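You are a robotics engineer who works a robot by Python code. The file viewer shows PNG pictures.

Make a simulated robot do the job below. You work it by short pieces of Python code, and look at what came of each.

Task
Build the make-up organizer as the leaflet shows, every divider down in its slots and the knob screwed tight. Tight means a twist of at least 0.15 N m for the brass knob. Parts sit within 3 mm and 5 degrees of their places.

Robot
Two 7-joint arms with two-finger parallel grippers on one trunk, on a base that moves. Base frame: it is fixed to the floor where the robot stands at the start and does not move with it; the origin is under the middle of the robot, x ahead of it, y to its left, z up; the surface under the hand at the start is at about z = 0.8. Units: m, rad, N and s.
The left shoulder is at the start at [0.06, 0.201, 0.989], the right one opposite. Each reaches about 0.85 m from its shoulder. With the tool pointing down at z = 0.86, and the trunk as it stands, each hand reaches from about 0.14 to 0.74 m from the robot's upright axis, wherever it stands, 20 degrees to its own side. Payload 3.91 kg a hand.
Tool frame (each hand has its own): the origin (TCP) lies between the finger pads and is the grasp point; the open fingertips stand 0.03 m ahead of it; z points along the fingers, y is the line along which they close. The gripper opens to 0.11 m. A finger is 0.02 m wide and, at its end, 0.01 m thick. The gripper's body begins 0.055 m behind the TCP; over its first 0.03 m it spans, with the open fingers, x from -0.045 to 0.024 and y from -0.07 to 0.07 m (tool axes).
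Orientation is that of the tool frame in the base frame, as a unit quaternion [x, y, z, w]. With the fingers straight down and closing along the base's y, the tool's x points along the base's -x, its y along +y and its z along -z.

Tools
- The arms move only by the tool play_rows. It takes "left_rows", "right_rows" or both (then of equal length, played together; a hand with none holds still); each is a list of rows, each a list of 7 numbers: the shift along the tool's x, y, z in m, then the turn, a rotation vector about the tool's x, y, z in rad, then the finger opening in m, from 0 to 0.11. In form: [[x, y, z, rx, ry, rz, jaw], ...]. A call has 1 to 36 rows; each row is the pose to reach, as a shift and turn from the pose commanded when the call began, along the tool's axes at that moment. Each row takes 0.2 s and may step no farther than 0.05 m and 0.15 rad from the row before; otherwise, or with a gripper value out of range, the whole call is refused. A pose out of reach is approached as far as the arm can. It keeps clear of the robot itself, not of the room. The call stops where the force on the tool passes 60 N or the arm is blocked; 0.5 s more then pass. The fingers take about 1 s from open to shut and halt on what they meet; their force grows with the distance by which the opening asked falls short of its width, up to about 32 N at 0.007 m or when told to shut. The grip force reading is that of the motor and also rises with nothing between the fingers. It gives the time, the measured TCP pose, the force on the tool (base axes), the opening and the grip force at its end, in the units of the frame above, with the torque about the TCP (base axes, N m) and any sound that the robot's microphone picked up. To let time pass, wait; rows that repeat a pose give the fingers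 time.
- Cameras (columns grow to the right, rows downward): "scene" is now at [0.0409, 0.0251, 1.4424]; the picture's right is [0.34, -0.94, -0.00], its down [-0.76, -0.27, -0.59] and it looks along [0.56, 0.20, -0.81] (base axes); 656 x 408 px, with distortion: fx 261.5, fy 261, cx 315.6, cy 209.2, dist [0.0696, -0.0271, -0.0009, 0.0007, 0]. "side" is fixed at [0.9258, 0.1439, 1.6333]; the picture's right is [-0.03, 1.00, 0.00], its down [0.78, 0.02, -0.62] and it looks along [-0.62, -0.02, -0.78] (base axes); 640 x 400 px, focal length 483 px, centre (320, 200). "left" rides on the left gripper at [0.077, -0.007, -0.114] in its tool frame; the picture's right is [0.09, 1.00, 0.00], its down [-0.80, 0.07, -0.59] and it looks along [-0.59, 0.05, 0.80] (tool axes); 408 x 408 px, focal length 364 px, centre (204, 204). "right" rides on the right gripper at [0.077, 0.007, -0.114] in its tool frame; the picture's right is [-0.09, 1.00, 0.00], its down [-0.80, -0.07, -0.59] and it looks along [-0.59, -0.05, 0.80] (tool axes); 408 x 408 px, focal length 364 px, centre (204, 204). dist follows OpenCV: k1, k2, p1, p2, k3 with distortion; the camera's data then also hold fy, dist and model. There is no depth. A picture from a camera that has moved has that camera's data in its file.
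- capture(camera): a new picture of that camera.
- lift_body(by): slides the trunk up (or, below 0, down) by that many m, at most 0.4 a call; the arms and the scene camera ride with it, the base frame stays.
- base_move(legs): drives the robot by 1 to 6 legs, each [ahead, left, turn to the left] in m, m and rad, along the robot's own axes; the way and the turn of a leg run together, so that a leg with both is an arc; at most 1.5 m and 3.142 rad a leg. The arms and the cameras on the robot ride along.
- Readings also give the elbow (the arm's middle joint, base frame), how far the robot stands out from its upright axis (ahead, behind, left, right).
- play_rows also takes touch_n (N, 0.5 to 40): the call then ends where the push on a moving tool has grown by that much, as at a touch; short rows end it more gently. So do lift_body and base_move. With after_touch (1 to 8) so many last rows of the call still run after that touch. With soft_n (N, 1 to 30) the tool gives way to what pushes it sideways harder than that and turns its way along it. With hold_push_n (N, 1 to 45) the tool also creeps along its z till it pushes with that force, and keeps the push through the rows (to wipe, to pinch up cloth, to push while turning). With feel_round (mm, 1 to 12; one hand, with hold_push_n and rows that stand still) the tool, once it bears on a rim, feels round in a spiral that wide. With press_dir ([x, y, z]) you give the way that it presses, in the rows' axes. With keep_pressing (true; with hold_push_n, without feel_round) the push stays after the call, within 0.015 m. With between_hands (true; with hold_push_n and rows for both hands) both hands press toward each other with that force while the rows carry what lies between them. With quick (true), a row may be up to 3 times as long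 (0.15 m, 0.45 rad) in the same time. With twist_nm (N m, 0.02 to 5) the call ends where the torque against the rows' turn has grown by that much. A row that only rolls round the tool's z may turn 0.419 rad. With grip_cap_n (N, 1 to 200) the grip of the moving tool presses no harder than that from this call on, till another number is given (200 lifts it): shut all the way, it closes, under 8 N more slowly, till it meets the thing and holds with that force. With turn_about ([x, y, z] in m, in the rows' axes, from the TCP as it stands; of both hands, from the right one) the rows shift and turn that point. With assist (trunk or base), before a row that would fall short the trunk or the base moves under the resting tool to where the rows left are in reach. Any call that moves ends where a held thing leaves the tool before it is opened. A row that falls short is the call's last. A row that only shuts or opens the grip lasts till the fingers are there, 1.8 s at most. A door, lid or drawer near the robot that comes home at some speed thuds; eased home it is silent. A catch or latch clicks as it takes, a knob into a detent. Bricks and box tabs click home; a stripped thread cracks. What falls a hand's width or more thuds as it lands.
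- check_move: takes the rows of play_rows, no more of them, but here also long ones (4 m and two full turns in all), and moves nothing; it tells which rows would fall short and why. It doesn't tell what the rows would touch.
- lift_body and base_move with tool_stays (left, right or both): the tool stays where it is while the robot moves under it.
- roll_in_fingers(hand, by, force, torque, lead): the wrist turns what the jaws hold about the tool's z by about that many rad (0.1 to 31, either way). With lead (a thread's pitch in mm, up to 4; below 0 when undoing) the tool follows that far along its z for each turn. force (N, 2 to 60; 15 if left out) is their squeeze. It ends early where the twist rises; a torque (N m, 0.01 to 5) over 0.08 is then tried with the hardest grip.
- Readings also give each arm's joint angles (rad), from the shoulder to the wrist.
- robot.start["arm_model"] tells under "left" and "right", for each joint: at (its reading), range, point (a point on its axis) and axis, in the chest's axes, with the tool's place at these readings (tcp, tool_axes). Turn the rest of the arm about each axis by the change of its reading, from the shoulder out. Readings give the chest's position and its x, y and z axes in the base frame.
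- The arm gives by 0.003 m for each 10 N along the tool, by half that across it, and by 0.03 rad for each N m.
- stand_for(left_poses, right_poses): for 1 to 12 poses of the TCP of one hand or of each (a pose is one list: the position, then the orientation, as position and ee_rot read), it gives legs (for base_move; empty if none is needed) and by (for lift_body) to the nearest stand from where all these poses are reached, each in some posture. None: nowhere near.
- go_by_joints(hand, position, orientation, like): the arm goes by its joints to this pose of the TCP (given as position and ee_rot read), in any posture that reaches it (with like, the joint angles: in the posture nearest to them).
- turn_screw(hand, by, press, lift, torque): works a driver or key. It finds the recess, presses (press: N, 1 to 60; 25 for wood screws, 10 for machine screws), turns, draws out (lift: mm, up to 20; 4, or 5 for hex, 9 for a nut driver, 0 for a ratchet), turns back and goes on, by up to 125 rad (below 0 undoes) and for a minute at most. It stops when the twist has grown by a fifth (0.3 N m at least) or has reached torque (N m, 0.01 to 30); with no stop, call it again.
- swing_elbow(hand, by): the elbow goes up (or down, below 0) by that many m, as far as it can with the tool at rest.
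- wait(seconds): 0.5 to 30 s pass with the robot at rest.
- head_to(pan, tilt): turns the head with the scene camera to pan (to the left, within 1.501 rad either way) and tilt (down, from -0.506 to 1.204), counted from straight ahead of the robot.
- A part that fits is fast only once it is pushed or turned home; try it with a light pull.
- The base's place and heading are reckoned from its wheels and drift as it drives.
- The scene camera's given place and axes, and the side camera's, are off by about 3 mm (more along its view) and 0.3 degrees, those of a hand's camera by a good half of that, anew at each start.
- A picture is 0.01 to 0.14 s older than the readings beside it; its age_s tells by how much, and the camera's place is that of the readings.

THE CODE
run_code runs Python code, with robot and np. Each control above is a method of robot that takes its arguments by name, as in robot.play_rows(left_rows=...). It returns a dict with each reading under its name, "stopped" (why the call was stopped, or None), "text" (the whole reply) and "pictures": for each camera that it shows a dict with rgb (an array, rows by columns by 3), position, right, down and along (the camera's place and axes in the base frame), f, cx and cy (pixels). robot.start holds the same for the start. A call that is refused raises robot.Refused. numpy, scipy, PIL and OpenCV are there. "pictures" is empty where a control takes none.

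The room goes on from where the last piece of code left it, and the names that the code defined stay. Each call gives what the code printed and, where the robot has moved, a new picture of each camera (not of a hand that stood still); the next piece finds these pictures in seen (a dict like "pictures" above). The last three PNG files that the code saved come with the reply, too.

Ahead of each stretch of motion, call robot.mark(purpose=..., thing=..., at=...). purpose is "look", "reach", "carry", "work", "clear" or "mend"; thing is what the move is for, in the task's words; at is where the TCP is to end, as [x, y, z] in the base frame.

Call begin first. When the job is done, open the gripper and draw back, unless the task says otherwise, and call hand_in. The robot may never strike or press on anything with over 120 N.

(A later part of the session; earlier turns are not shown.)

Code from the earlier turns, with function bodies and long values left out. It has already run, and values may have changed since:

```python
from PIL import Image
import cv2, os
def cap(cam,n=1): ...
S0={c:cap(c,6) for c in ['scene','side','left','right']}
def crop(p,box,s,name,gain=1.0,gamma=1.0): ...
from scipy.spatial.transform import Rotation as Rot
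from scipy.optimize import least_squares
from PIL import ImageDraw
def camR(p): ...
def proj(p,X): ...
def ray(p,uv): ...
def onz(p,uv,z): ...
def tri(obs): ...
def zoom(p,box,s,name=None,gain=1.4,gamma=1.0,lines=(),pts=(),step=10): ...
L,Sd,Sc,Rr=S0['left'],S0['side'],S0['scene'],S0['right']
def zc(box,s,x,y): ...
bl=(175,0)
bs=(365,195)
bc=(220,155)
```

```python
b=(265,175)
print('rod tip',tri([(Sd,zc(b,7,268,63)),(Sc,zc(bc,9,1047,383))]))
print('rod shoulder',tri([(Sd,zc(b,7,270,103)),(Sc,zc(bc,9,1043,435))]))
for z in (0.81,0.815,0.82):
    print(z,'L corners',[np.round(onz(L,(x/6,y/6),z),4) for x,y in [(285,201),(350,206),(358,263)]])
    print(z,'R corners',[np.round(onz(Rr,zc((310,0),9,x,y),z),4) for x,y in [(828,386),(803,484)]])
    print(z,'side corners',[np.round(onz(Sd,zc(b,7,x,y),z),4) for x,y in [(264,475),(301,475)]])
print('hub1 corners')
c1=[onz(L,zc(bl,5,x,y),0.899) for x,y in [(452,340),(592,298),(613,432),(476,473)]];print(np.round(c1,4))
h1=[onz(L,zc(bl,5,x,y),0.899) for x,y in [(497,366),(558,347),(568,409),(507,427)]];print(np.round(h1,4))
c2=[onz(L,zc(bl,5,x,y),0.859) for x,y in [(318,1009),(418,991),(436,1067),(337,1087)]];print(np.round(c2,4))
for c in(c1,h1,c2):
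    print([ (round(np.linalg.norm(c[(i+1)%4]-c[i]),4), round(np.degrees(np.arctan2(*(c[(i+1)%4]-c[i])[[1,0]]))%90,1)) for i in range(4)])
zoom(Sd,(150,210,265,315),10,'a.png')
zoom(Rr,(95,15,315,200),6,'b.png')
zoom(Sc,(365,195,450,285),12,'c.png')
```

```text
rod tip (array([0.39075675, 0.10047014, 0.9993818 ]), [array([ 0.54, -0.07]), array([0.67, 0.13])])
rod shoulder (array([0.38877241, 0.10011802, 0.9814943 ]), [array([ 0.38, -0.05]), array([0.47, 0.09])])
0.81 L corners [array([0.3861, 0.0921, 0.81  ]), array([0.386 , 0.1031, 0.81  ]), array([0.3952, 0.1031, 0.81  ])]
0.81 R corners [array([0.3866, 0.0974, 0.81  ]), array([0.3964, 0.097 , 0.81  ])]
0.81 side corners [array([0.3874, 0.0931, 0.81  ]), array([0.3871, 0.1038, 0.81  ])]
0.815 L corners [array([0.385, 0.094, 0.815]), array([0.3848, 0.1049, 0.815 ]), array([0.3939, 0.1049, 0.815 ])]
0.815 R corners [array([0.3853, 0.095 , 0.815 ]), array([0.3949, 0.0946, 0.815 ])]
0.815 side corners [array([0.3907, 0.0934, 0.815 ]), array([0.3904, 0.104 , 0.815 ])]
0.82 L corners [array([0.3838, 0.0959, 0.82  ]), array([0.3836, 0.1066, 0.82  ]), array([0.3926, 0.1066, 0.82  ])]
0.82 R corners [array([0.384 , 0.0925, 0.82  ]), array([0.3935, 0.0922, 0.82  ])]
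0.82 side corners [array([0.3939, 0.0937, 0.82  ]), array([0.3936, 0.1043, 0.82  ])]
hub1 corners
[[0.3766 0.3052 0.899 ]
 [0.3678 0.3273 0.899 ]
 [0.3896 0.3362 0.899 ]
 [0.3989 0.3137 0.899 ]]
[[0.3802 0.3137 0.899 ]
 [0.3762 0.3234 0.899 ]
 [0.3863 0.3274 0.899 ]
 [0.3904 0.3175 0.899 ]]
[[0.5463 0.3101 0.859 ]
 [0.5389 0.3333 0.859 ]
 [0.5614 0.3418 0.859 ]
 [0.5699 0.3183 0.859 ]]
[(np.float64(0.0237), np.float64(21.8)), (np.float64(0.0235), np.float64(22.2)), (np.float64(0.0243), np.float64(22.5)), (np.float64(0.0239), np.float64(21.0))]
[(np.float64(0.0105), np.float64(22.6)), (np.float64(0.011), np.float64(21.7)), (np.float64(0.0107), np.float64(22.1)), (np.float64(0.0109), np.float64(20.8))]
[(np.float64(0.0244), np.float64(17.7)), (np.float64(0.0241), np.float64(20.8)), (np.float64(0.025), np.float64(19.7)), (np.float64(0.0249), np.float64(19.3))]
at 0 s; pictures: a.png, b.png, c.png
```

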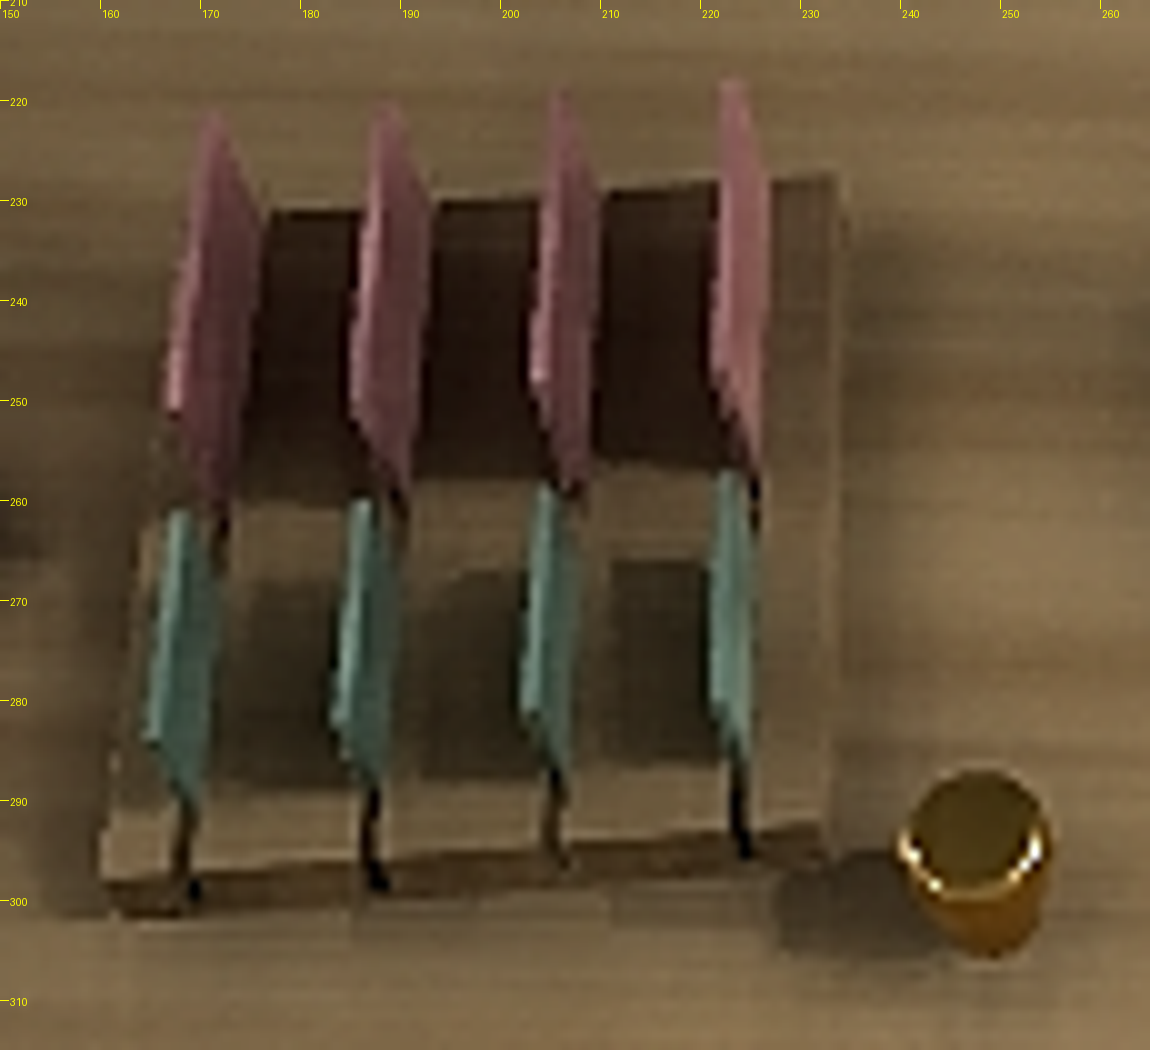

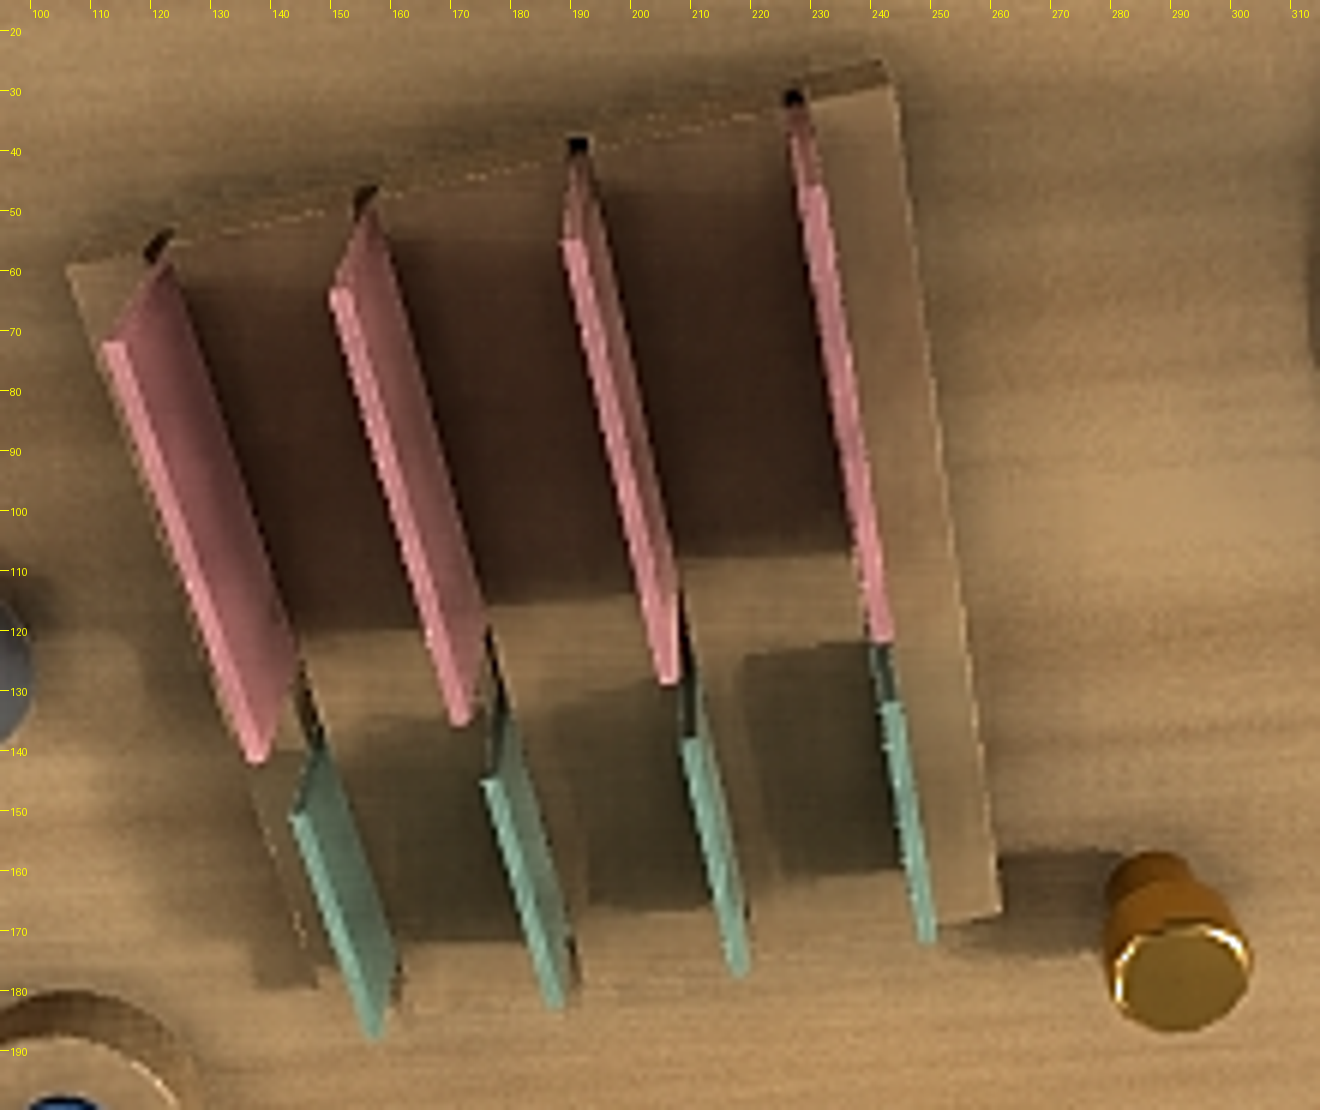

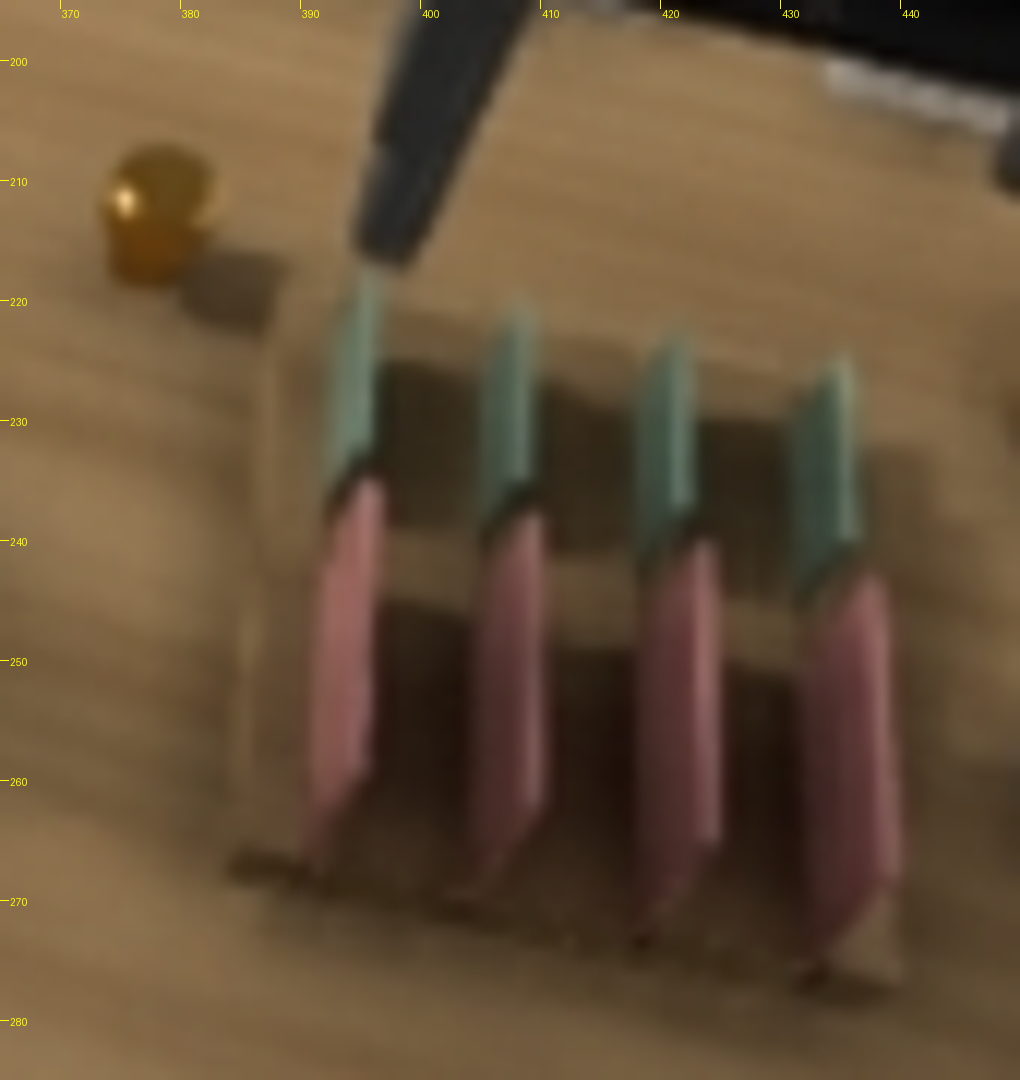

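```python
bs2=(150,210);br=(95,15);bc2=(365,195)
obsD={
'p0n':[(Sd,zc(bs2,10,733,79)),(Rr,zc(br,6,812,185)),(Sc,zc(bc2,12,363,772))],
'p0f':[(Sd,zc(bs2,10,718,380)),(Rr,zc(br,6,883,642)),(Sc,zc(bc2,12,373,478))],
'p1n':[(Sd,zc(bs2,10,560,90)),(Rr,zc(br,6,571,239)),(Sc,zc(bc2,12,535,808))],
'p1f':[(Sd,zc(bs2,10,539,388)),(Rr,zc(br,6,669,684)),(Sc,zc(bc2,12,535,510))],
'p2n':[(Sd,zc(bs2,10,387,100)),(Rr,zc(br,6,340,289)),(Sc,zc(bc2,12,712,843))],
'p2f':[(Sd,zc(bs2,10,355,399)),(Rr,zc(br,6,462,724)),(Sc,zc(bc2,12,704,540))],
'p3n':[(Sd,zc(bs2,10,213,110)),(Rr,zc(br,6,112,342)),(Sc,zc(bc2,12,892,882))],
'p3f':[(Sd,zc(bs2,10,173,410)),(Rr,zc(br,6,257,763)),(Sc,zc(bc2,12,873,572))],
'g0n':[(Sd,zc(bs2,10,728,470)),(Rr,zc(br,6,892,703)),(Sc,zc(bc2,12,366,452))],
'g0f':[(Sd,zc(bs2,10,716,703)),(Rr,zc(br,6,928,942))],
'g1n':[(Sd,zc(bs2,10,546,484)),(Rr,zc(br,6,690,738)),(Sc,zc(bc2,12,523,482))],
'g1f':[(Sd,zc(bs2,10,527,715)),(Rr,zc(br,6,740,976)),(Sc,zc(bc2,12,522,305))],
'g2n':[(Sd,zc(bs2,10,361,498)),(Rr,zc(br,6,490,778)),(Sc,zc(bc2,12,683,513))],
'g2f':[(Sd,zc(bs2,10,339,728)),(Rr,zc(br,6,556,1008)),(Sc,zc(bc2,12,678,330))],
'g3n':[(Sd,zc(bs2,10,178,510)),(Rr,zc(br,6,298,816)),(Sc,zc(bc2,12,848,543))],
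'g3f':[(Sd,zc(bs2,10,151,741)),(Rr,zc(br,6,376,1038)),(Sc,zc(bc2,12,840,355))],
'knob':[(Sd,zc(bs2,10,975,832)),(Rr,zc(br,6,1181,980)),(Sc,zc(bc2,12,163,184))],
}
D={}
for k,o in obsD.items():
    X,e=tri(o); D[k]=X; print(k,np.round(X,4),e)
for k in ['p0','p1','p2','p3','g0','g1','g2','g3']:
    d=D[k+'f']-D[k+'n']; print(k,np.round((D[k+'f']+D[k+'n'])/2,4),np.linalg.norm(d).round(4),np.degrees(np.arctan2(d[1],d[0])).round(1))
```

```text
p0n [ 0.3644 -0.065   0.858 ] [array([-0.09,  0.02]), array([0.47, 0.22]), array([0.86, 1.04])]
p0f [ 0.4332 -0.0568  0.8555] [array([ 0.34, -0.03]), array([0.4, 0.5]), array([0.93, 1.65])]
p1n [ 0.3684 -0.0984  0.8585] [array([0.04, 0.01]), array([0.53, 0.17]), array([1.18, 0.96])]
p1f [ 0.4368 -0.0904  0.8566] [array([0.22, 0.02]), array([0.58, 0.39]), array([1.26, 1.52])]
p2n [ 0.3722 -0.1314  0.8592] [array([ 0.36, -0.08]), array([0.44, 0.25]), array([1.2 , 1.02])]
p2f [ 0.4406 -0.1239  0.8574] [array([ 0.59, -0.03]), array([0.41, 0.52]), array([1.22, 1.6 ])]
p3n [ 0.3763 -0.1646  0.8599] [array([ 0.51, -0.01]), array([0.46, 0.14]), array([1.47, 0.71])]
p3f [ 0.4444 -0.1574  0.8578] [array([ 0.66, -0.02]), array([0.52, 0.52]), array([1.5 , 1.65])]
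g0n [ 0.4477 -0.0549  0.8463] [array([-0.07,  0.09]), array([0.44, 0.17]), array([0.8 , 0.86])]
g0f [ 0.4955 -0.0498  0.8432] [array([ 0.13, -0.02]), array([-0.07,  0.03])]
g1n [ 0.4515 -0.0883  0.8459] [array([0.31, 0.03]), array([0.36, 0.28]), array([0.97, 1.03])]
g1f [ 0.4997 -0.0831  0.844 ] [array([0.6 , 0.08]), array([0.32, 0.31]), array([1.3 , 1.08])]
g2n [ 0.4557 -0.1221  0.8462] [array([0.6 , 0.08]), array([0.38, 0.23]), array([1.4 , 0.91])]
g2f [ 0.5035 -0.1166  0.8444] [array([0.78, 0.09]), array([0.3 , 0.43]), array([1.38, 1.29])]
g3n [ 0.4598 -0.1554  0.8467] [array([0.88, 0.11]), array([0.29, 0.27]), array([1.5 , 0.87])]
g3f [ 0.5073 -0.1501  0.8447] [array([0.91, 0.09]), array([0.22, 0.63]), array([1.2, 1.6])]
knob [ 0.5151 -0.0013  0.8319] [array([-0.1 ,  0.25]), array([0.72, 0.2 ]), array([1.35, 1.26])]
p0 [ 0.3988 -0.0609  0.8568] 0.0693 6.8
p1 [ 0.4026 -0.0944  0.8575] 0.0689 6.7
p2 [ 0.4064 -0.1276  0.8583] 0.0689 6.3
p3 [ 0.4103 -0.161   0.8589] 0.0685 6.0
g0 [ 0.4716 -0.0524  0.8448] 0.0481 6.0
g1 [ 0.4756 -0.0857  0.845 ] 0.0485 6.2
g2 [ 0.4796 -0.1194  0.8453] 0.0481 6.6
g3 [ 0.4835 -0.1527  0.8457] 0.0479 6.3
at 0 s; pictures: none, as the robot has not moved
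```

```python
from scipy.ndimage import map_coordinates, gaussian_filter1d
def samp(img,uv):
    return map_coordinates(img,[uv[...,1]-0.5,uv[...,0]-0.5],order=3,mode='nearest')
# rod profile in left image: azimuth angle around camera's vertical
def azprofile(p,cxy,zs,w=0.012,n=97):
    o=np.array(p['position']); d=np.array(cxy)-o[:2]; d/=np.linalg.norm(d); nrm=np.array([-d[1],d[0]])
    s=np.linspace(-w,w,n); out=[]
    for z in zs:
        X=np.c_[cxy[0]+s*nrm[0],cxy[1]+s*nrm[1],np.full(n,z)]
        uv=proj(p,X); out.append(np.stack([samp(p['rgbf'][...,c],uv) for c in range(3)],-1))
    return s,np.array(out),np.degrees(np.arctan2(d[1],d[0]))
s,o,az=azprofile(L,(0.3897,0.0997),np.linspace(0.83,0.875,30))
m=o.mean(0); print(az)
for i in range(0,97,2): print(round(s[i]*1000,2),np.round(m[i],1))
def Rtool(phi,th):
    f,t=np.radians(phi),np.radians(th)
    z=np.array([np.sin(t)*np.cos(f),np.sin(t)*np.sin(f),-np.cos(t)]); x=np.array([np.cos(t)*np.cos(f),np.cos(t)*np.sin(f),np.sin(t)])
    return np.c_[x,np.cross(z,x),z]
# leaflet
print(tri([(Sd,(140+1145/4,170+783/4)),(L,(697/3,678/3))]))
print(onz(Sc,(306.3,66),1.0),onz(Sc,(306.3,66),1.05),onz(Sc,(306.3,66),1.1))
print(onz(Sc,(458.5,90.5),1.0),onz(Sc,(458.5,90.5),1.05),onz(Sc,(458.5,90.5),1.1))
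print(onz(Sd,(140+168/4,170+755/4),0.8))
```

```text
-55.921216677365955
-12.0 [78.  74.8 70.3]
-11.5 [77.8 74.6 70.2]
-11.0 [77.6 74.3 70. ]
-10.5 [77.5 74.  69.9]
-10.0 [77.4 73.9 69.8]
-9.5 [77.3 73.9 69.6]
-9.0 [77.1 73.7 69.3]
-8.5 [77.1 73.3 68.4]
-8.0 [77.7 73.  67. ]
-7.5 [79.1 72.6 64.9]
-7.0 [81.  72.2 61.8]
-6.5 [82.6 71.4 57.6]
-6.0 [83.2 69.8 52.8]
-5.5 [83.3 68.2 48.6]
-5.0 [83.1 67.  45.8]
-4.5 [82.8 66.4 44.2]
-4.0 [82.8 66.2 43.6]
-3.5 [83.  66.2 43.4]
-3.0 [83.2 66.2 43.2]
-2.5 [83.3 66.  42.4]
-2.0 [83.6 65.6 41.1]
-1.5 [84.5 65.6 39.9]
-1.0 [86.5 66.7 39.6]
-0.5 [89.5 68.7 40.1]
0.0 [91.8 70.4 40.9]
0.5 [93.1 71.1 41.1]
1.0 [93.3 71.4 41. ]
1.5 [93.2 71.4 40.8]
2.0 [93.2 71.5 40.9]
2.5 [93.4 71.7 41.1]
3.0 [93.4 71.8 41.3]
3.5 [93.4 71.9 41.4]
4.0 [93.5 71.8 41.5]
4.5 [93.3 71.7 41.9]
5.0 [92.6 71.5 42.9]
5.5 [91.6 71.6 45.1]
6.0 [91.5 73.3 50. ]
6.5 [94.3 78.6 59.5]
7.0 [99.9 87.2 72.4]
7.5 [105.3  95.5  84.6]
8.0 [108.2 100.7  92.6]
8.5 [108.9 102.9  96.4]
9.0 [108.6 103.6  97.9]
9.5 [108.4 103.8  98.2]
10.0 [108.5 104.   98.4]
10.5 [108.9 104.5  98.9]
11.0 [109.6 105.2  99.5]
11.5 [110.3 105.9 100.1]
12.0 [110.9 106.5 100.7]
(array([0.62938355, 0.31745036, 0.80501453]), [array([-0.32,  0.02]), array([0.27, 0.06])])
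[0.9026049  0.36558934 1.        ] [0.8052151  0.32710727 1.05      ] [0.70782531 0.2886252  1.1       ]
[ 0.90700019 -0.12270759  1.        ] [ 0.80911364 -0.10600239  1.05      ] [ 0.71122709 -0.0892972   1.1       ]
[ 0.62768159 -0.10579455  0.8       ]
at 0 s; pictures: none, as the robot has not moved
```

```python
from scipy.spatial.transform import Slerp
from scipy.interpolate import PchipInterpolator
last=robot.start
CMD={h:(np.array(last[h+'_position'],float),Rot.from_quat(last[h+'_ee_rot']).as_matrix()) for h in('left','right')}
JAW={'left':0.11,'right':0.11}
def meas(h,r=None):
    r=r or last
    return np.array(r[h+'_position'],float),Rot.from_quat(r[h+'_ee_rot']).as_matrix()
def torows(h,poses,base=None):
    p0,R0=base or CMD[h]
    return [list(map(float,np.r_[R0.T@(p-p0),Rot.from_matrix(R0.T@R).as_rotvec(),j])) for p,R,j in poses]
def path(h,wps,v=0.035,w=0.12,blend=0.03,nmin=2,n=None,base=None,jaw0=None):
    """wps: list of (p,R,jaw). Smooth, corner-rounded, eased path -> list of poses"""
    p0,R0=base or CMD[h]
    ps=[p0]+[np.array(a[0],float) for a in wps]; Rs=[R0]+[a[1] for a in wps]; js=[JAW[h] if jaw0 is None else jaw0]+[a[2] for a in wps]
    T=[0]
    for i in range(len(wps)):
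        T.append(T[-1]+max(np.linalg.norm(ps[i+1]-ps[i])/v,Rot.from_matrix(Rs[i].T@Rs[i+1]).magnitude()/w,1e-3))
    T=np.array(T); N=600; t=np.linspace(0,T[-1],N)
    Pp=np.stack([np.interp(t,T,[q[k] for q in ps]) for k in range(3)],1); J=np.interp(t,T,js)
    Q=Slerp(T,Rot.from_matrix(Rs))(np.clip(t,0,T[-1])).as_quat()
    for i in range(1,N):
        if Q[i]@Q[i-1]<0: Q[i]*=-1
    A=np.c_[Pp,Q,J]
    if len(wps)>1 and blend>0:
        k=int(min(N//3,blend/v/T[-1]*N, (T[1]/T[-1])*N, (1-T[-2]/T[-1])*N))
        if k>1:
            E=np.r_[2*A[0]-A[k:0:-1],A,2*A[-1]-A[-2:-k-2:-1]]
            ker=np.ones(2*k+1)/(2*k+1)
            A=np.stack([np.convolve(E[:,c],ker,'valid') for c in range(8)],1)
    if n is None: n=int(max(nmin,np.ceil(T[-1]+min(2,T[-1]))))
    sp=np.minimum(1,np.minimum(np.arange(1,n+1),np.arange(n,0,-1))/3.); u=np.cumsum(sp)/sp.sum()
    out=[]
    for x in u:
        a=np.array([np.interp(x*(N-1),np.arange(N),A[:,c]) for c in range(8)])
        out.append((a[:3],Rot.from_quat(a[3:7]).as_matrix(),float(np.clip(a[7],0,0.11))))
    out[-1]=(ps[-1],Rs[-1],js[-1])
    return out
def show(r,hs):
    print('t',r['time'],'stopped:',r['stopped'],[ (k,r[k]) for k in r if 'sound' in k or 'heard' in k])
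    for h in hs:
        p,R=meas(h,r)
        print(h,p,'err mm',np.round((p-CMD[h][0])*1000,1),'rot err deg',np.round(np.degrees(Rot.from_matrix(R@CMD[h][1].T).as_rotvec()),2),'F',r[h+'_wrist_force'],'T',r[h+'_torque'],'open',r[h+'_opening'],'grip',r[h+'_finger_force'],'q',r[h+'_joint angles'])
    print('chest',r.get('chest position'),r.get('robot x, y, heading'))
def play(left=None,right=None,**kw):
    global last
    a={}; d={'left':left,'right':right}; hs=[h for h in d if d[h]]
    n=max(len(d[h]) for h in hs)
    for h in hs:
        d[h]=list(d[h])+[d[h][-1]]*(n-len(d[h])); a[h+'_rows']=torows(h,d[h])
    r=robot.play_rows(**a,**kw); last=r
    for h in hs:
        CMD[h]=(d[h][-1][0].copy(),d[h][-1][1].copy()); JAW[h]=d[h][-1][2]
    show(r,hs)
    if r['stopped'] or 'hold_push_n' in kw or 'soft_n' in kw:
        for h in hs: CMD[h]=meas(h,r)
        print('CMD resynced')
    return r
def chk(h,poses):
    r=robot.check_move(**{h+'_rows':torows(h,poses)}); return r['text']
TH=30.8
def gp(G,phi,th=TH,zp=0.015):
    R=Rtool(phi,th); return np.array(G,float)-zp*R[:,2],R
print(chk('left',[(*gp((0.3835,0.3205,0.96),292),0.06),(*gp((0.3835,0.3205,0.881),292),0.06),(*gp((0.3835,0.3205,1.10),292),0.06),(*gp((0.39,0.1,1.10),268),0.06),(*gp((0.39,0.1,0.895),268),0.06),(*gp((0.39,0.2,1.0),268),0.06),(*gp((0.554,0.325,0.85),289),0.06),(*gp((0.39,0.1,1.07),268),0.06),(*gp((0.39,0.1,0.96),268),0.06)]))
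for al,ph in[(0,180),(270,90),(90,270),(180,360)]:
    c=np.array([0.39+0.047*np.cos(np.radians(al)),0.1+0.047*np.sin(np.radians(al))])
    print(al,chk('right',[(*gp((0.40,-0.06,0.85),186.4),0.02),(*gp((0.40,-0.06,1.0),(186.4+ph)/2),0.02),(*gp((*c,1.03),ph),0.02),(*gp((*c,0.95),ph),0.02),(*gp((*c,0.86),ph),0.02)]))
```

```text
every row is in reach
0 right hand would fall short: row 3 (row 3: joint 6 at its end (1 is at the shoulder); short by 0.015 m and 0.0 rad; another posture of the arm reaches the last pose; with assist the robot looks for a place from which the rows are in reach)
270 every row is in reach
90 right hand would fall short: row 3, 4, 5 (row 3: the arm would meet the other arm; short by 0.086 m and 0.279 rad; the last pose is in reach with the trunk moved by 0.1 m; with assist the robot looks for a place from which the rows are in reach)
180 every row is in reach
at 0 s; pictures: scene, side
```

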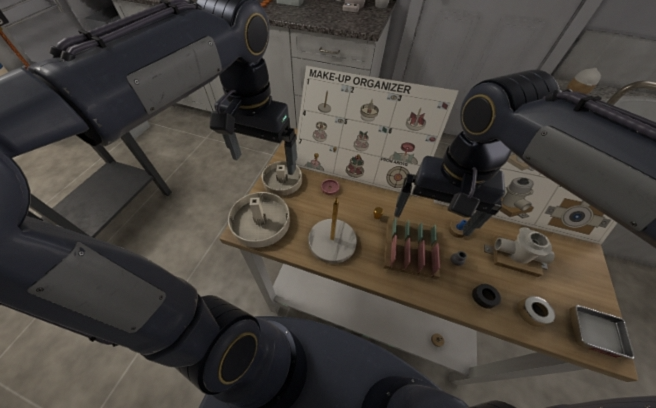

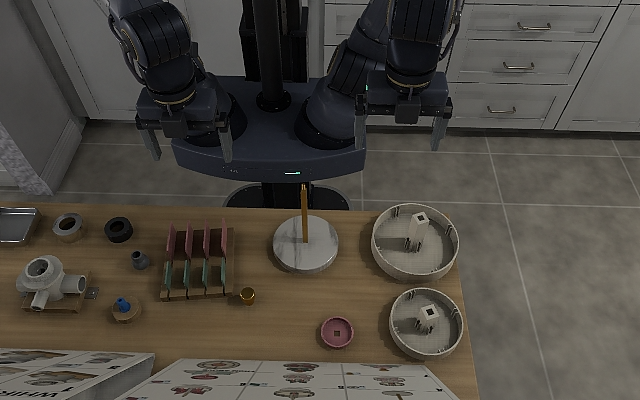

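```python
G1=np.array([0.3833,0.3203,0.881])
robot.mark(purpose='reach',thing='large tray',at=list(map(float,gp(G1,292)[0])))
ps=path('left',[(*gp(G1+[0,0,0.06],292),0.055)])
print(len(ps))
r=play(left=ps)
print(r['text'])
def hcap(h,n=4):
    p=cap(h,n); p['tcp'],p['R']=meas(h); p['hand']=h; p['open']=last[h+'_opening']; p['cmd']=CMD[h]
    return p
L1=hcap('left')
for h,p in(('left',L),('right',Rr)):
    p['tcp'],p['R']=meas(h,robot.start); p['hand']=h
for p in (L,L1,Rr): print(np.round(p['R'].T@(p['position']-p['tcp']),4),np.round(camR(p)@p['R'],4).tolist())
zoom(L1,(0,0,408,300),3,'a.png',step=20,pts=[(0.3833,0.3203,0.899)])
```

```text
19
t 5.0 stopped: None []
left [0.3771 0.328  0.9563] err mm [-3.3  0.6  2.4] rot err deg [ 0.04  0.12 -0.13] F [0.0, -0.3, -0.7] T [-0.02, -0.01, 0.0] open 0.0548 grip 0.0 q [0.222, 0.105, -0.325, 1.883, 0.297, 1.091, 1.244]
chest [0.0008, 0.001, 0.9887] [0.0002, -0.0006, -0.003]
time: 5.0
left_position: [0.3771, 0.328, 0.9563]
left_ee_rot: [0.799, -0.54, 0.219, 0.149]
left_wrist_force: [0.0, -0.3, -0.7]
left_torque: [-0.02, -0.01, 0.0]
left_opening: 0.0548
left_finger_force: 0.0
left_joint angles: [0.222, 0.105, -0.325, 1.883, 0.297, 1.091, 1.244]
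left_elbow: [0.0919, 0.3225, 1.2994]
right_position: [0.3675, -0.0856, 1.0614]
right_ee_rot: [0.0, 1.0, -0.001, -0.001]
right_wrist_force: [-1.0, 0.3, -0.8]
right_torque: [0.0, 0.0, -0.01]
right_opening: 0.1102
right_finger_force: 0.0
right_joint angles: [-0.511, 0.225, 0.091, 1.7, -0.309, 1.431, 0.679]
right_elbow: [0.1254, -0.2805, 1.3125]
left joints allow a turn about the tool's z of: [4.189, -1.745]
trunk travel left (down, up): [-0.433, 0.157]
robot x, y, heading: [0.0002, -0.0006, -0.003]
stands out: [0.426, 0.287, 0.488, 0.351]
chest position: [0.0008, 0.001, 0.9887]
chest axes: [[1.0, 0.0, -0.0011], [0.0, 1.0, -0.0005], [0.0011, 0.0005, 1.0]]
head pan, tilt: [0.342, 0.939]
[ 0.0776 -0.0069 -0.1148] [[0.0879, 0.9961, -0.0002], [-0.8004, 0.0705, -0.5953], [-0.593, 0.0525, 0.8035]]
[ 0.0782 -0.0069 -0.1148] [[0.0868, 0.9962, 0.0007], [-0.8002, 0.0701, -0.5956], [-0.5934, 0.0512, 0.8032]]
[ 0.0772  0.0059 -0.1135] [[-0.0868, 0.9962, 0.0003], [-0.8017, -0.0697, -0.5936], [-0.5914, -0.0518, 0.8047]]
at 5 s; pictures: scene, left, side, a.png
```

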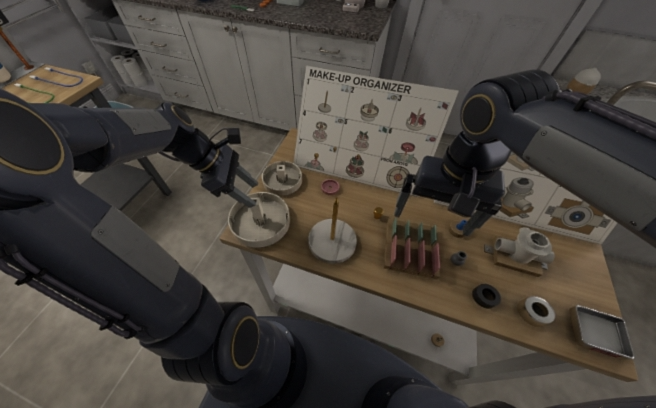

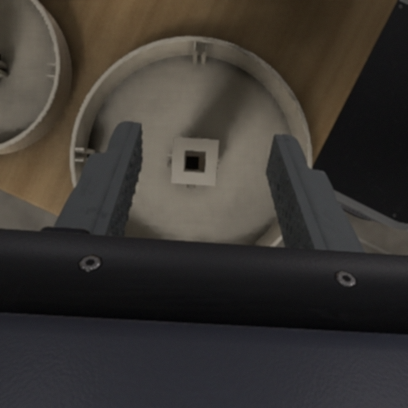

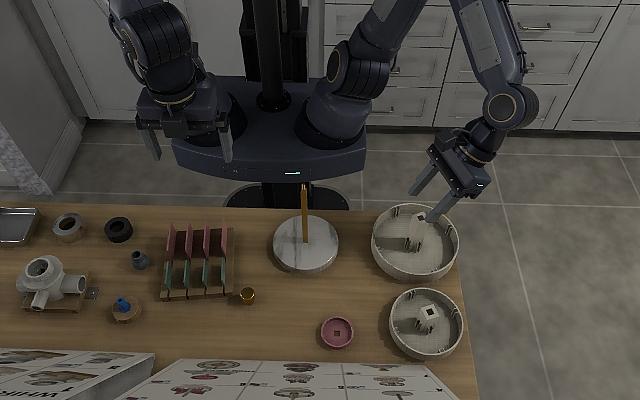

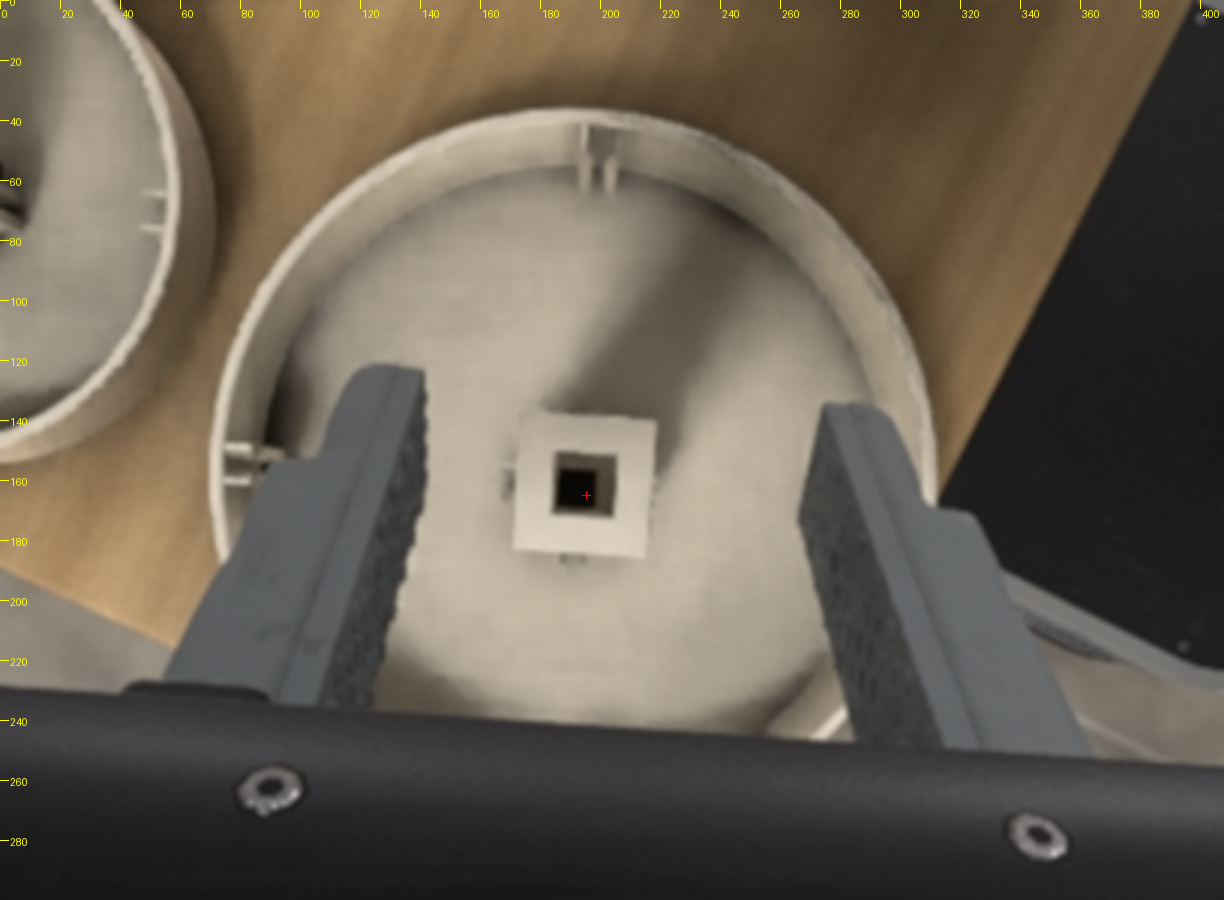

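```python
def lum(p,w=(0.3,0.5,0.2),g=2.2):
    return ((np.clip(p['rgbf'],0,255)/255.)**g)@np.array(w)
def findedges(p,X,Tn,img=None,search=3.0,pol=0,mode='edge',minq=0.0):
    """X: Nx3 points, Tn: Nx3 direction across the edge. returns measured uv, normal, strength"""
    img=lum(p) if img is None else img
    uv=proj(p,X[:,0]); t=proj(p,X[:,1])-uv; t/=np.linalg.norm(t,axis=1)[:,None]
    n=np.c_[t[:,1],-t[:,0]]; o=proj(p,X[:,0]+1e-4*Tn)-uv; n*=np.sign((n*o).sum(1))[:,None]
    s=np.arange(-search-1,search+1.01,0.1)
    prof=np.mean([samp(img,uv[:,None]+s[None,:,None]*n[:,None]+k*t[:,None]) for k in(-0.7,0,0.7)],0)
    if mode=='edge':
        g=gaussian_filter1d(prof,5,axis=1,order=1,mode='nearest')*10; g=np.abs(g) if pol==0 else g*pol
    else:
        g=-gaussian_filter1d(prof-prof.mean(1,keepdims=True),9,axis=1,order=2,mode='nearest')*100*(pol or 1)
    g2=g[:,10:-10]; i=g2.argmax(1); q=g2.max(1); ok=(i>0)&(i<g2.shape[1]-1)&(q>minq)
    H,W=img.shape; ok&=(uv[:,0]>2)&(uv[:,0]<W-2)&(uv[:,1]>2)&(uv[:,1]<H-2)
    return uv+s[10:-10][i][:,None]*n,n,ok,q
def square(c,yaw,a,n=7,sides=(0,1,2,3),fr=0.75):
    X=[];Tn=[]
    for k in sides:
        A=yaw+k*np.pi/2; e=np.array([np.cos(A),np.sin(A),0]); t=np.array([-e[1],e[0],0])
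        for u in np.linspace(-fr,fr,n):
            q=np.array(c)+a*e+u*a*t; X.append([q,q+1e-4*t]); Tn.append(e)
    return np.array(X),np.array(Tn)
def circle(c,rad,angs):
    A=np.radians(np.array(angs,float)); e=np.c_[np.cos(A),np.sin(A),0*A]; t=np.c_[-e[:,1],e[:,0],0*A]
    q=np.array(c)+rad*e; return np.stack([q,q+1e-4*t],1),e
def fit(feats,x0,prior=None,iters=3,cam=lambda p,x:p,verbose=True):
    """feats: list of (pic, fn(x)->(X,Tn), kwargs)"""
    x=np.array(x0,float)
    for it in range(iters):
        ob=[]
        for p,fn,kw in feats:
            kw=dict(kw); wt=kw.pop('wt',1.0); msk=kw.pop('mask',None)
            if it>0: kw['search']=min(kw.get('search',3.0),2.0)
            X,Tn=fn(x); m,n,ok,q=findedges(cam(p,x),X,Tn,**kw)
            if msk is not None: ok&=msk(m)
            ob.append((m,n,ok,wt))
        def parts(x): return [wt*((proj(cam(p,x),fn(x)[0][:,0])-m)*n).sum(1)[ok] for (p,fn,kw),(m,n,ok,wt) in zip(feats,ob)]
        def res(x):
            r=np.concatenate(parts(x)); r=np.sign(r)*np.sqrt(2*0.25*(np.sqrt(1+r*r/0.25)-1))
            return np.r_[r,prior(x)] if prior else r
        sol=least_squares(res,x,x_scale=1e-3); x=sol.x
    if verbose: print([(len(a),round(float(a.mean()),2),round(float(a.std()),2)) for a in parts(x) if len(a)])
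    return x
def sqline(c,yaw,a): return [np.array(c)+a*np.sqrt(2)*np.array([np.cos(yaw+np.pi/4+k*np.pi/2),np.sin(yaw+np.pi/4+k*np.pi/2),0]) for k in range(5)]
def cline(c,r): return list(circle(c,r,np.arange(0,361,4))[0][:,0])
F=[(p,lambda x:square(x[:3],x[3],x[4]),dict(pol=-1,search=4)) for p in(L,L1)]+[(p,lambda x:square(x[:3],x[3],x[5],n=4,fr=0.6),dict(pol=1,search=4)) for p in(L,L1)]
x=fit(F,[0.384,0.3195,0.899,np.radians(22),0.012,0.0054]);print(np.round(x,4),np.degrees(x[3]))
x1=fit([F[1],F[3]],x,prior=lambda y:[(y[2]-x[2])*1e5]);print(np.round(x1,4),np.degrees(x1[3]))
# fingertips vs nominal
for p in (L,L1):
    op=0.11 if p is L else 0.055
    print([np.round(proj(p,p['tcp']+p['R']@np.array([sx*0.01,sy*op/2,0.03]))[0],1) for sy in(-1,1) for sx in(1,-1)])
zoom(L1,(60,30,230,200),7,'a.png')
```

```text
[(20, 0.18, 0.54), (28, -0.03, 0.44), (9, -0.08, 0.66), (16, -0.03, 0.19)]
[0.3844 0.3188 0.8982 0.3938 0.0121 0.0057] 22.564725994333006
[(28, 0.05, 0.44), (16, -0.0, 0.19)]
[0.3844 0.3188 0.8982 0.3885 0.0121 0.0058] 22.261095764166832
[array([ 76.7, 120.1]), array([ 81.9, 161.3]), array([330.8, 140.8]), array([318.3, 179.1])]
[array([142.5, 126.6]), array([143. , 166.8]), array([269.3, 136.8]), array([261. , 175.6])]
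at 5 s; pictures: a.png
```

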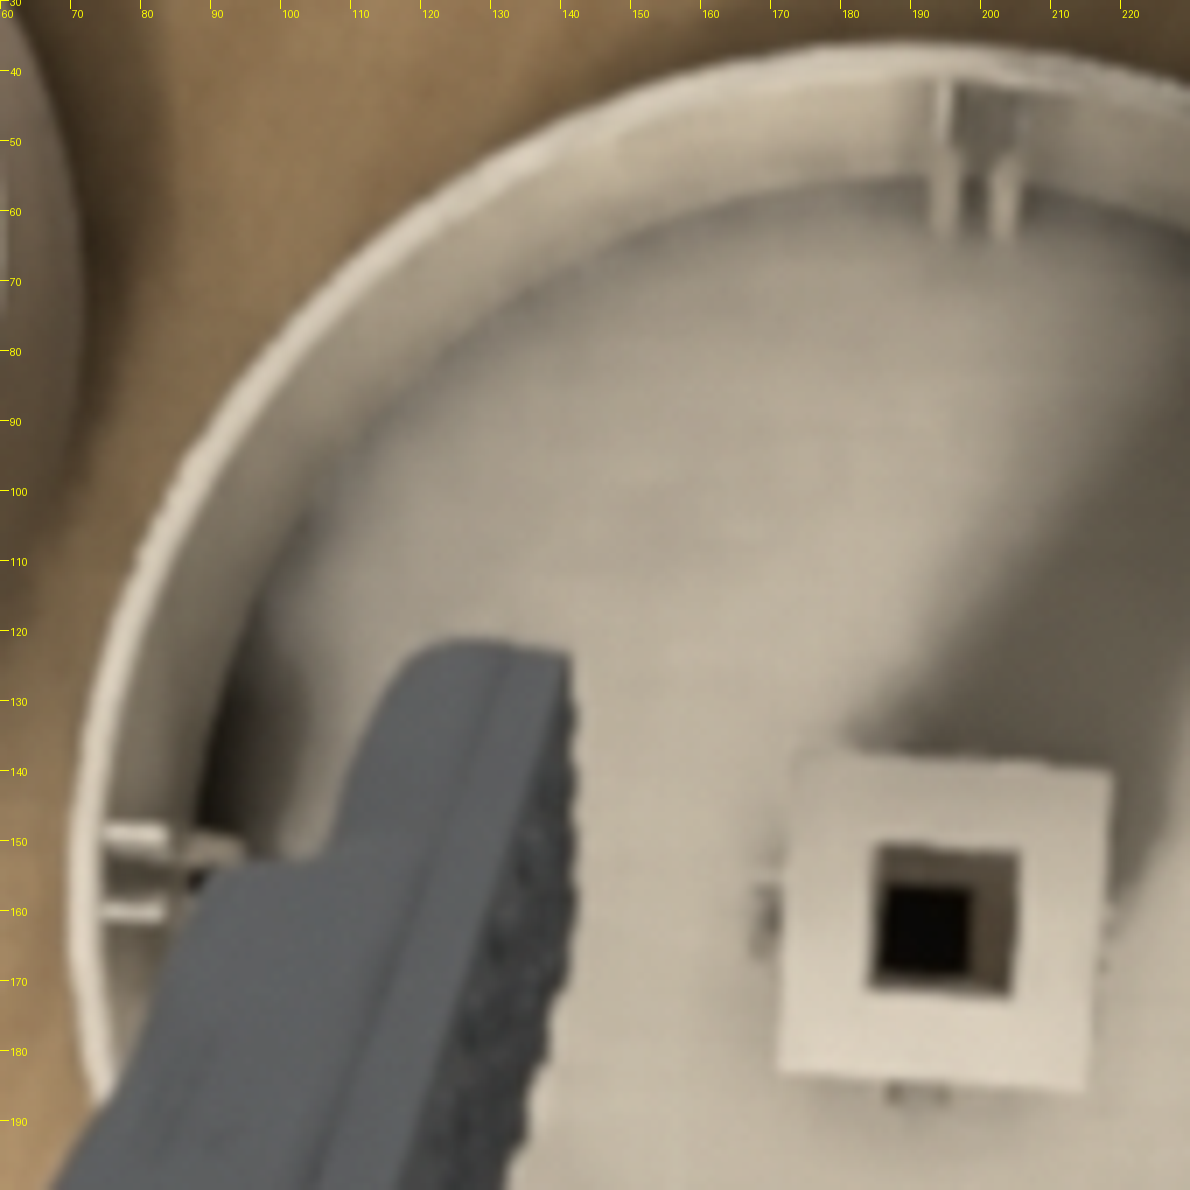

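```python
CMD['left']=(CMD['left'][0]+np.array([-0.0028,0.0003,0.0019]),CMD['left'][1])
CMD['right']=(np.array([0.3658,-0.0855,1.0622]),CMD['right'][1])
G1=np.array([0.3846,0.3197,0.881])
p,R=gp(G1,292.3)
ps=path('left',[(p,R,0.045)],v=0.02)
r=play(left=ps+[(p,R,0.045)]*0+[(p,R,0.0)])
L2=hcap('left')
zoom(L2,(0,0,408,300),3,'a.png',step=20)
```

```text
t 7.5 stopped: None []
left [0.3808 0.3279 0.8944] err mm [-0.9  1.1  0.5] rot err deg [-0.11 -0.01 -0.15] F [0.4, -0.2, -0.4] T [-0.05, -0.01, -0.03] open 0.024 grip 32.1 q [0.284, 0.236, -0.333, 1.944, 0.394, 0.934, 1.086]
chest [0.001, 0.0011, 0.9887] [0.0002, -0.0006, -0.003]
at 8 s; pictures: scene, left, side, a.png
```

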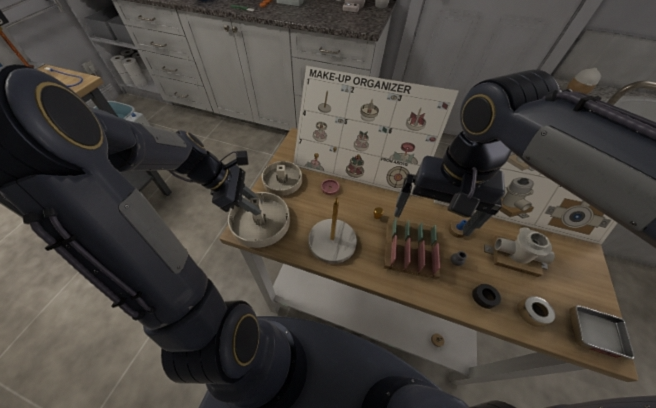

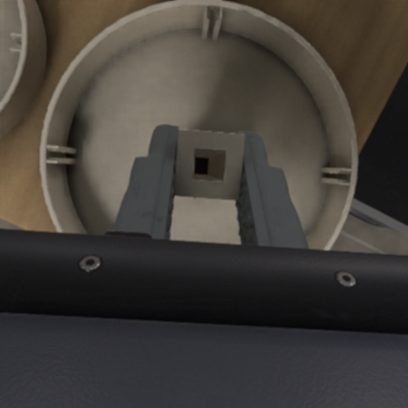

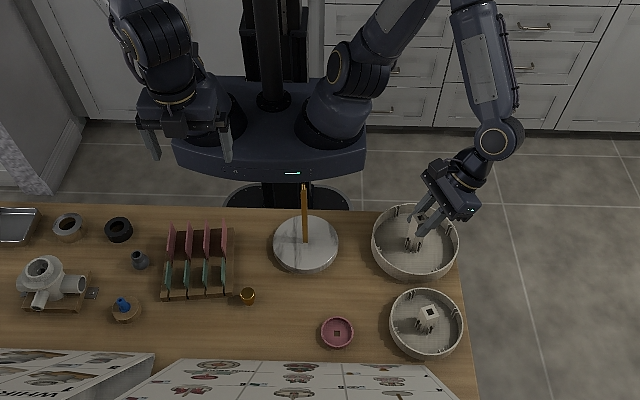

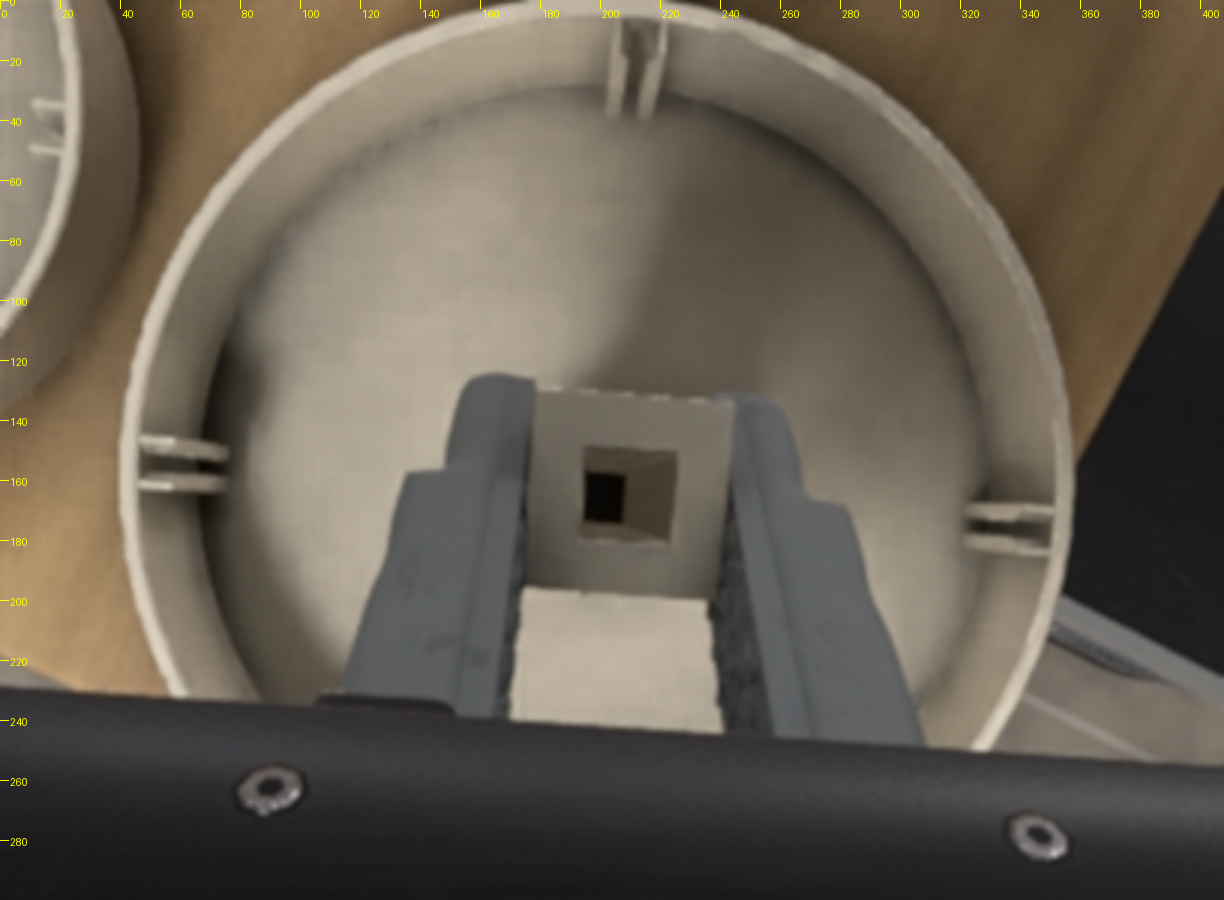

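```python
def notgrip(p):
    # mask of pixels not covered by gripper (hand cameras)
    op=p.get('open',0.11); M=np.zeros((408,408),np.uint8)
    def T(v): return p['tcp']+np.array(v)@p['R'].T
    for sy in(-1,1):
        pts=[[sx*0.0135,sy*(op/2+d),z] for sx in(-1,1) for d,z in[(-0.002,0.032),(0.013,0.032),(0.02,0.0),(0.022,-0.055),(-0.002,-0.055)]]
        cv2.fillConvexPoly(M,cv2.convexHull(proj(p,T(pts)).astype(np.int32)),1)
    e=proj(p,T([[0.0275,-0.06,-0.055],[0.0275,0.06,-0.055]]))
    cv2.fillConvexPoly(M,np.array([e[0],e[1],[e[1,0],500],[e[0,0],500]]).astype(np.int32),1)
    return lambda m:M[np.clip(m[:,1],0,407).astype(int),np.clip(m[:,0],0,407).astype(int)]==0
ang=[a for a in range(0,360,4) if min((a-22.3)%90,(22.3-a)%90)>6]
F=[]
for p in(L,L1,L2):
    F.append((p,lambda x:circle([x[0],x[1],x[2]],x[3],ang),dict(mode='ridge',search=5,mask=notgrip(p))))
    F.append((p,lambda x:circle([x[0],x[1],x[2]],x[4],ang),dict(pol=-1,search=5,mask=notgrip(p))))
    F.append((p,lambda x:circle([x[0],x[1],x[2]],x[5],ang),dict(pol=1,search=5,mask=notgrip(p),wt=1 if p is L2 else 0.1)))
x=fit(F,[0.3844,0.319,0.836,0.084,0.085,0.083]);print(np.round(x,4))
xr=x
F=[(p,lambda y:circle([xr[0],xr[1],y[0]],xr[5],ang),dict(search=4,mask=notgrip(p))) for p in (L1,L2)]
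print(fit(F,[0.803]))
zoom(L2,(35,135,95,175),16,'a.png',gain=1.6)
zoom(L2,(305,155,365,195),16,'b.png',gain=1.8)
zoom(L2,(185,0,240,50),16,'c.png',gain=1.8)
```

```text
[(51, 0.59, 1.07), (46, 0.08, 1.0), (46, 0.03, 0.11), (34, -0.33, 1.06), (24, -0.13, 0.99), (22, -0.04, 0.12), (46, -0.04, 0.36), (45, -0.03, 0.29), (48, -0.08, 0.46)]
[0.3833 0.3178 0.8431 0.0815 0.0822 0.0794]
[(18, 0.41, 0.93), (42, -0.12, 1.14)]
[0.80305389]
at 8 s; pictures: a.png, b.png, c.png
```

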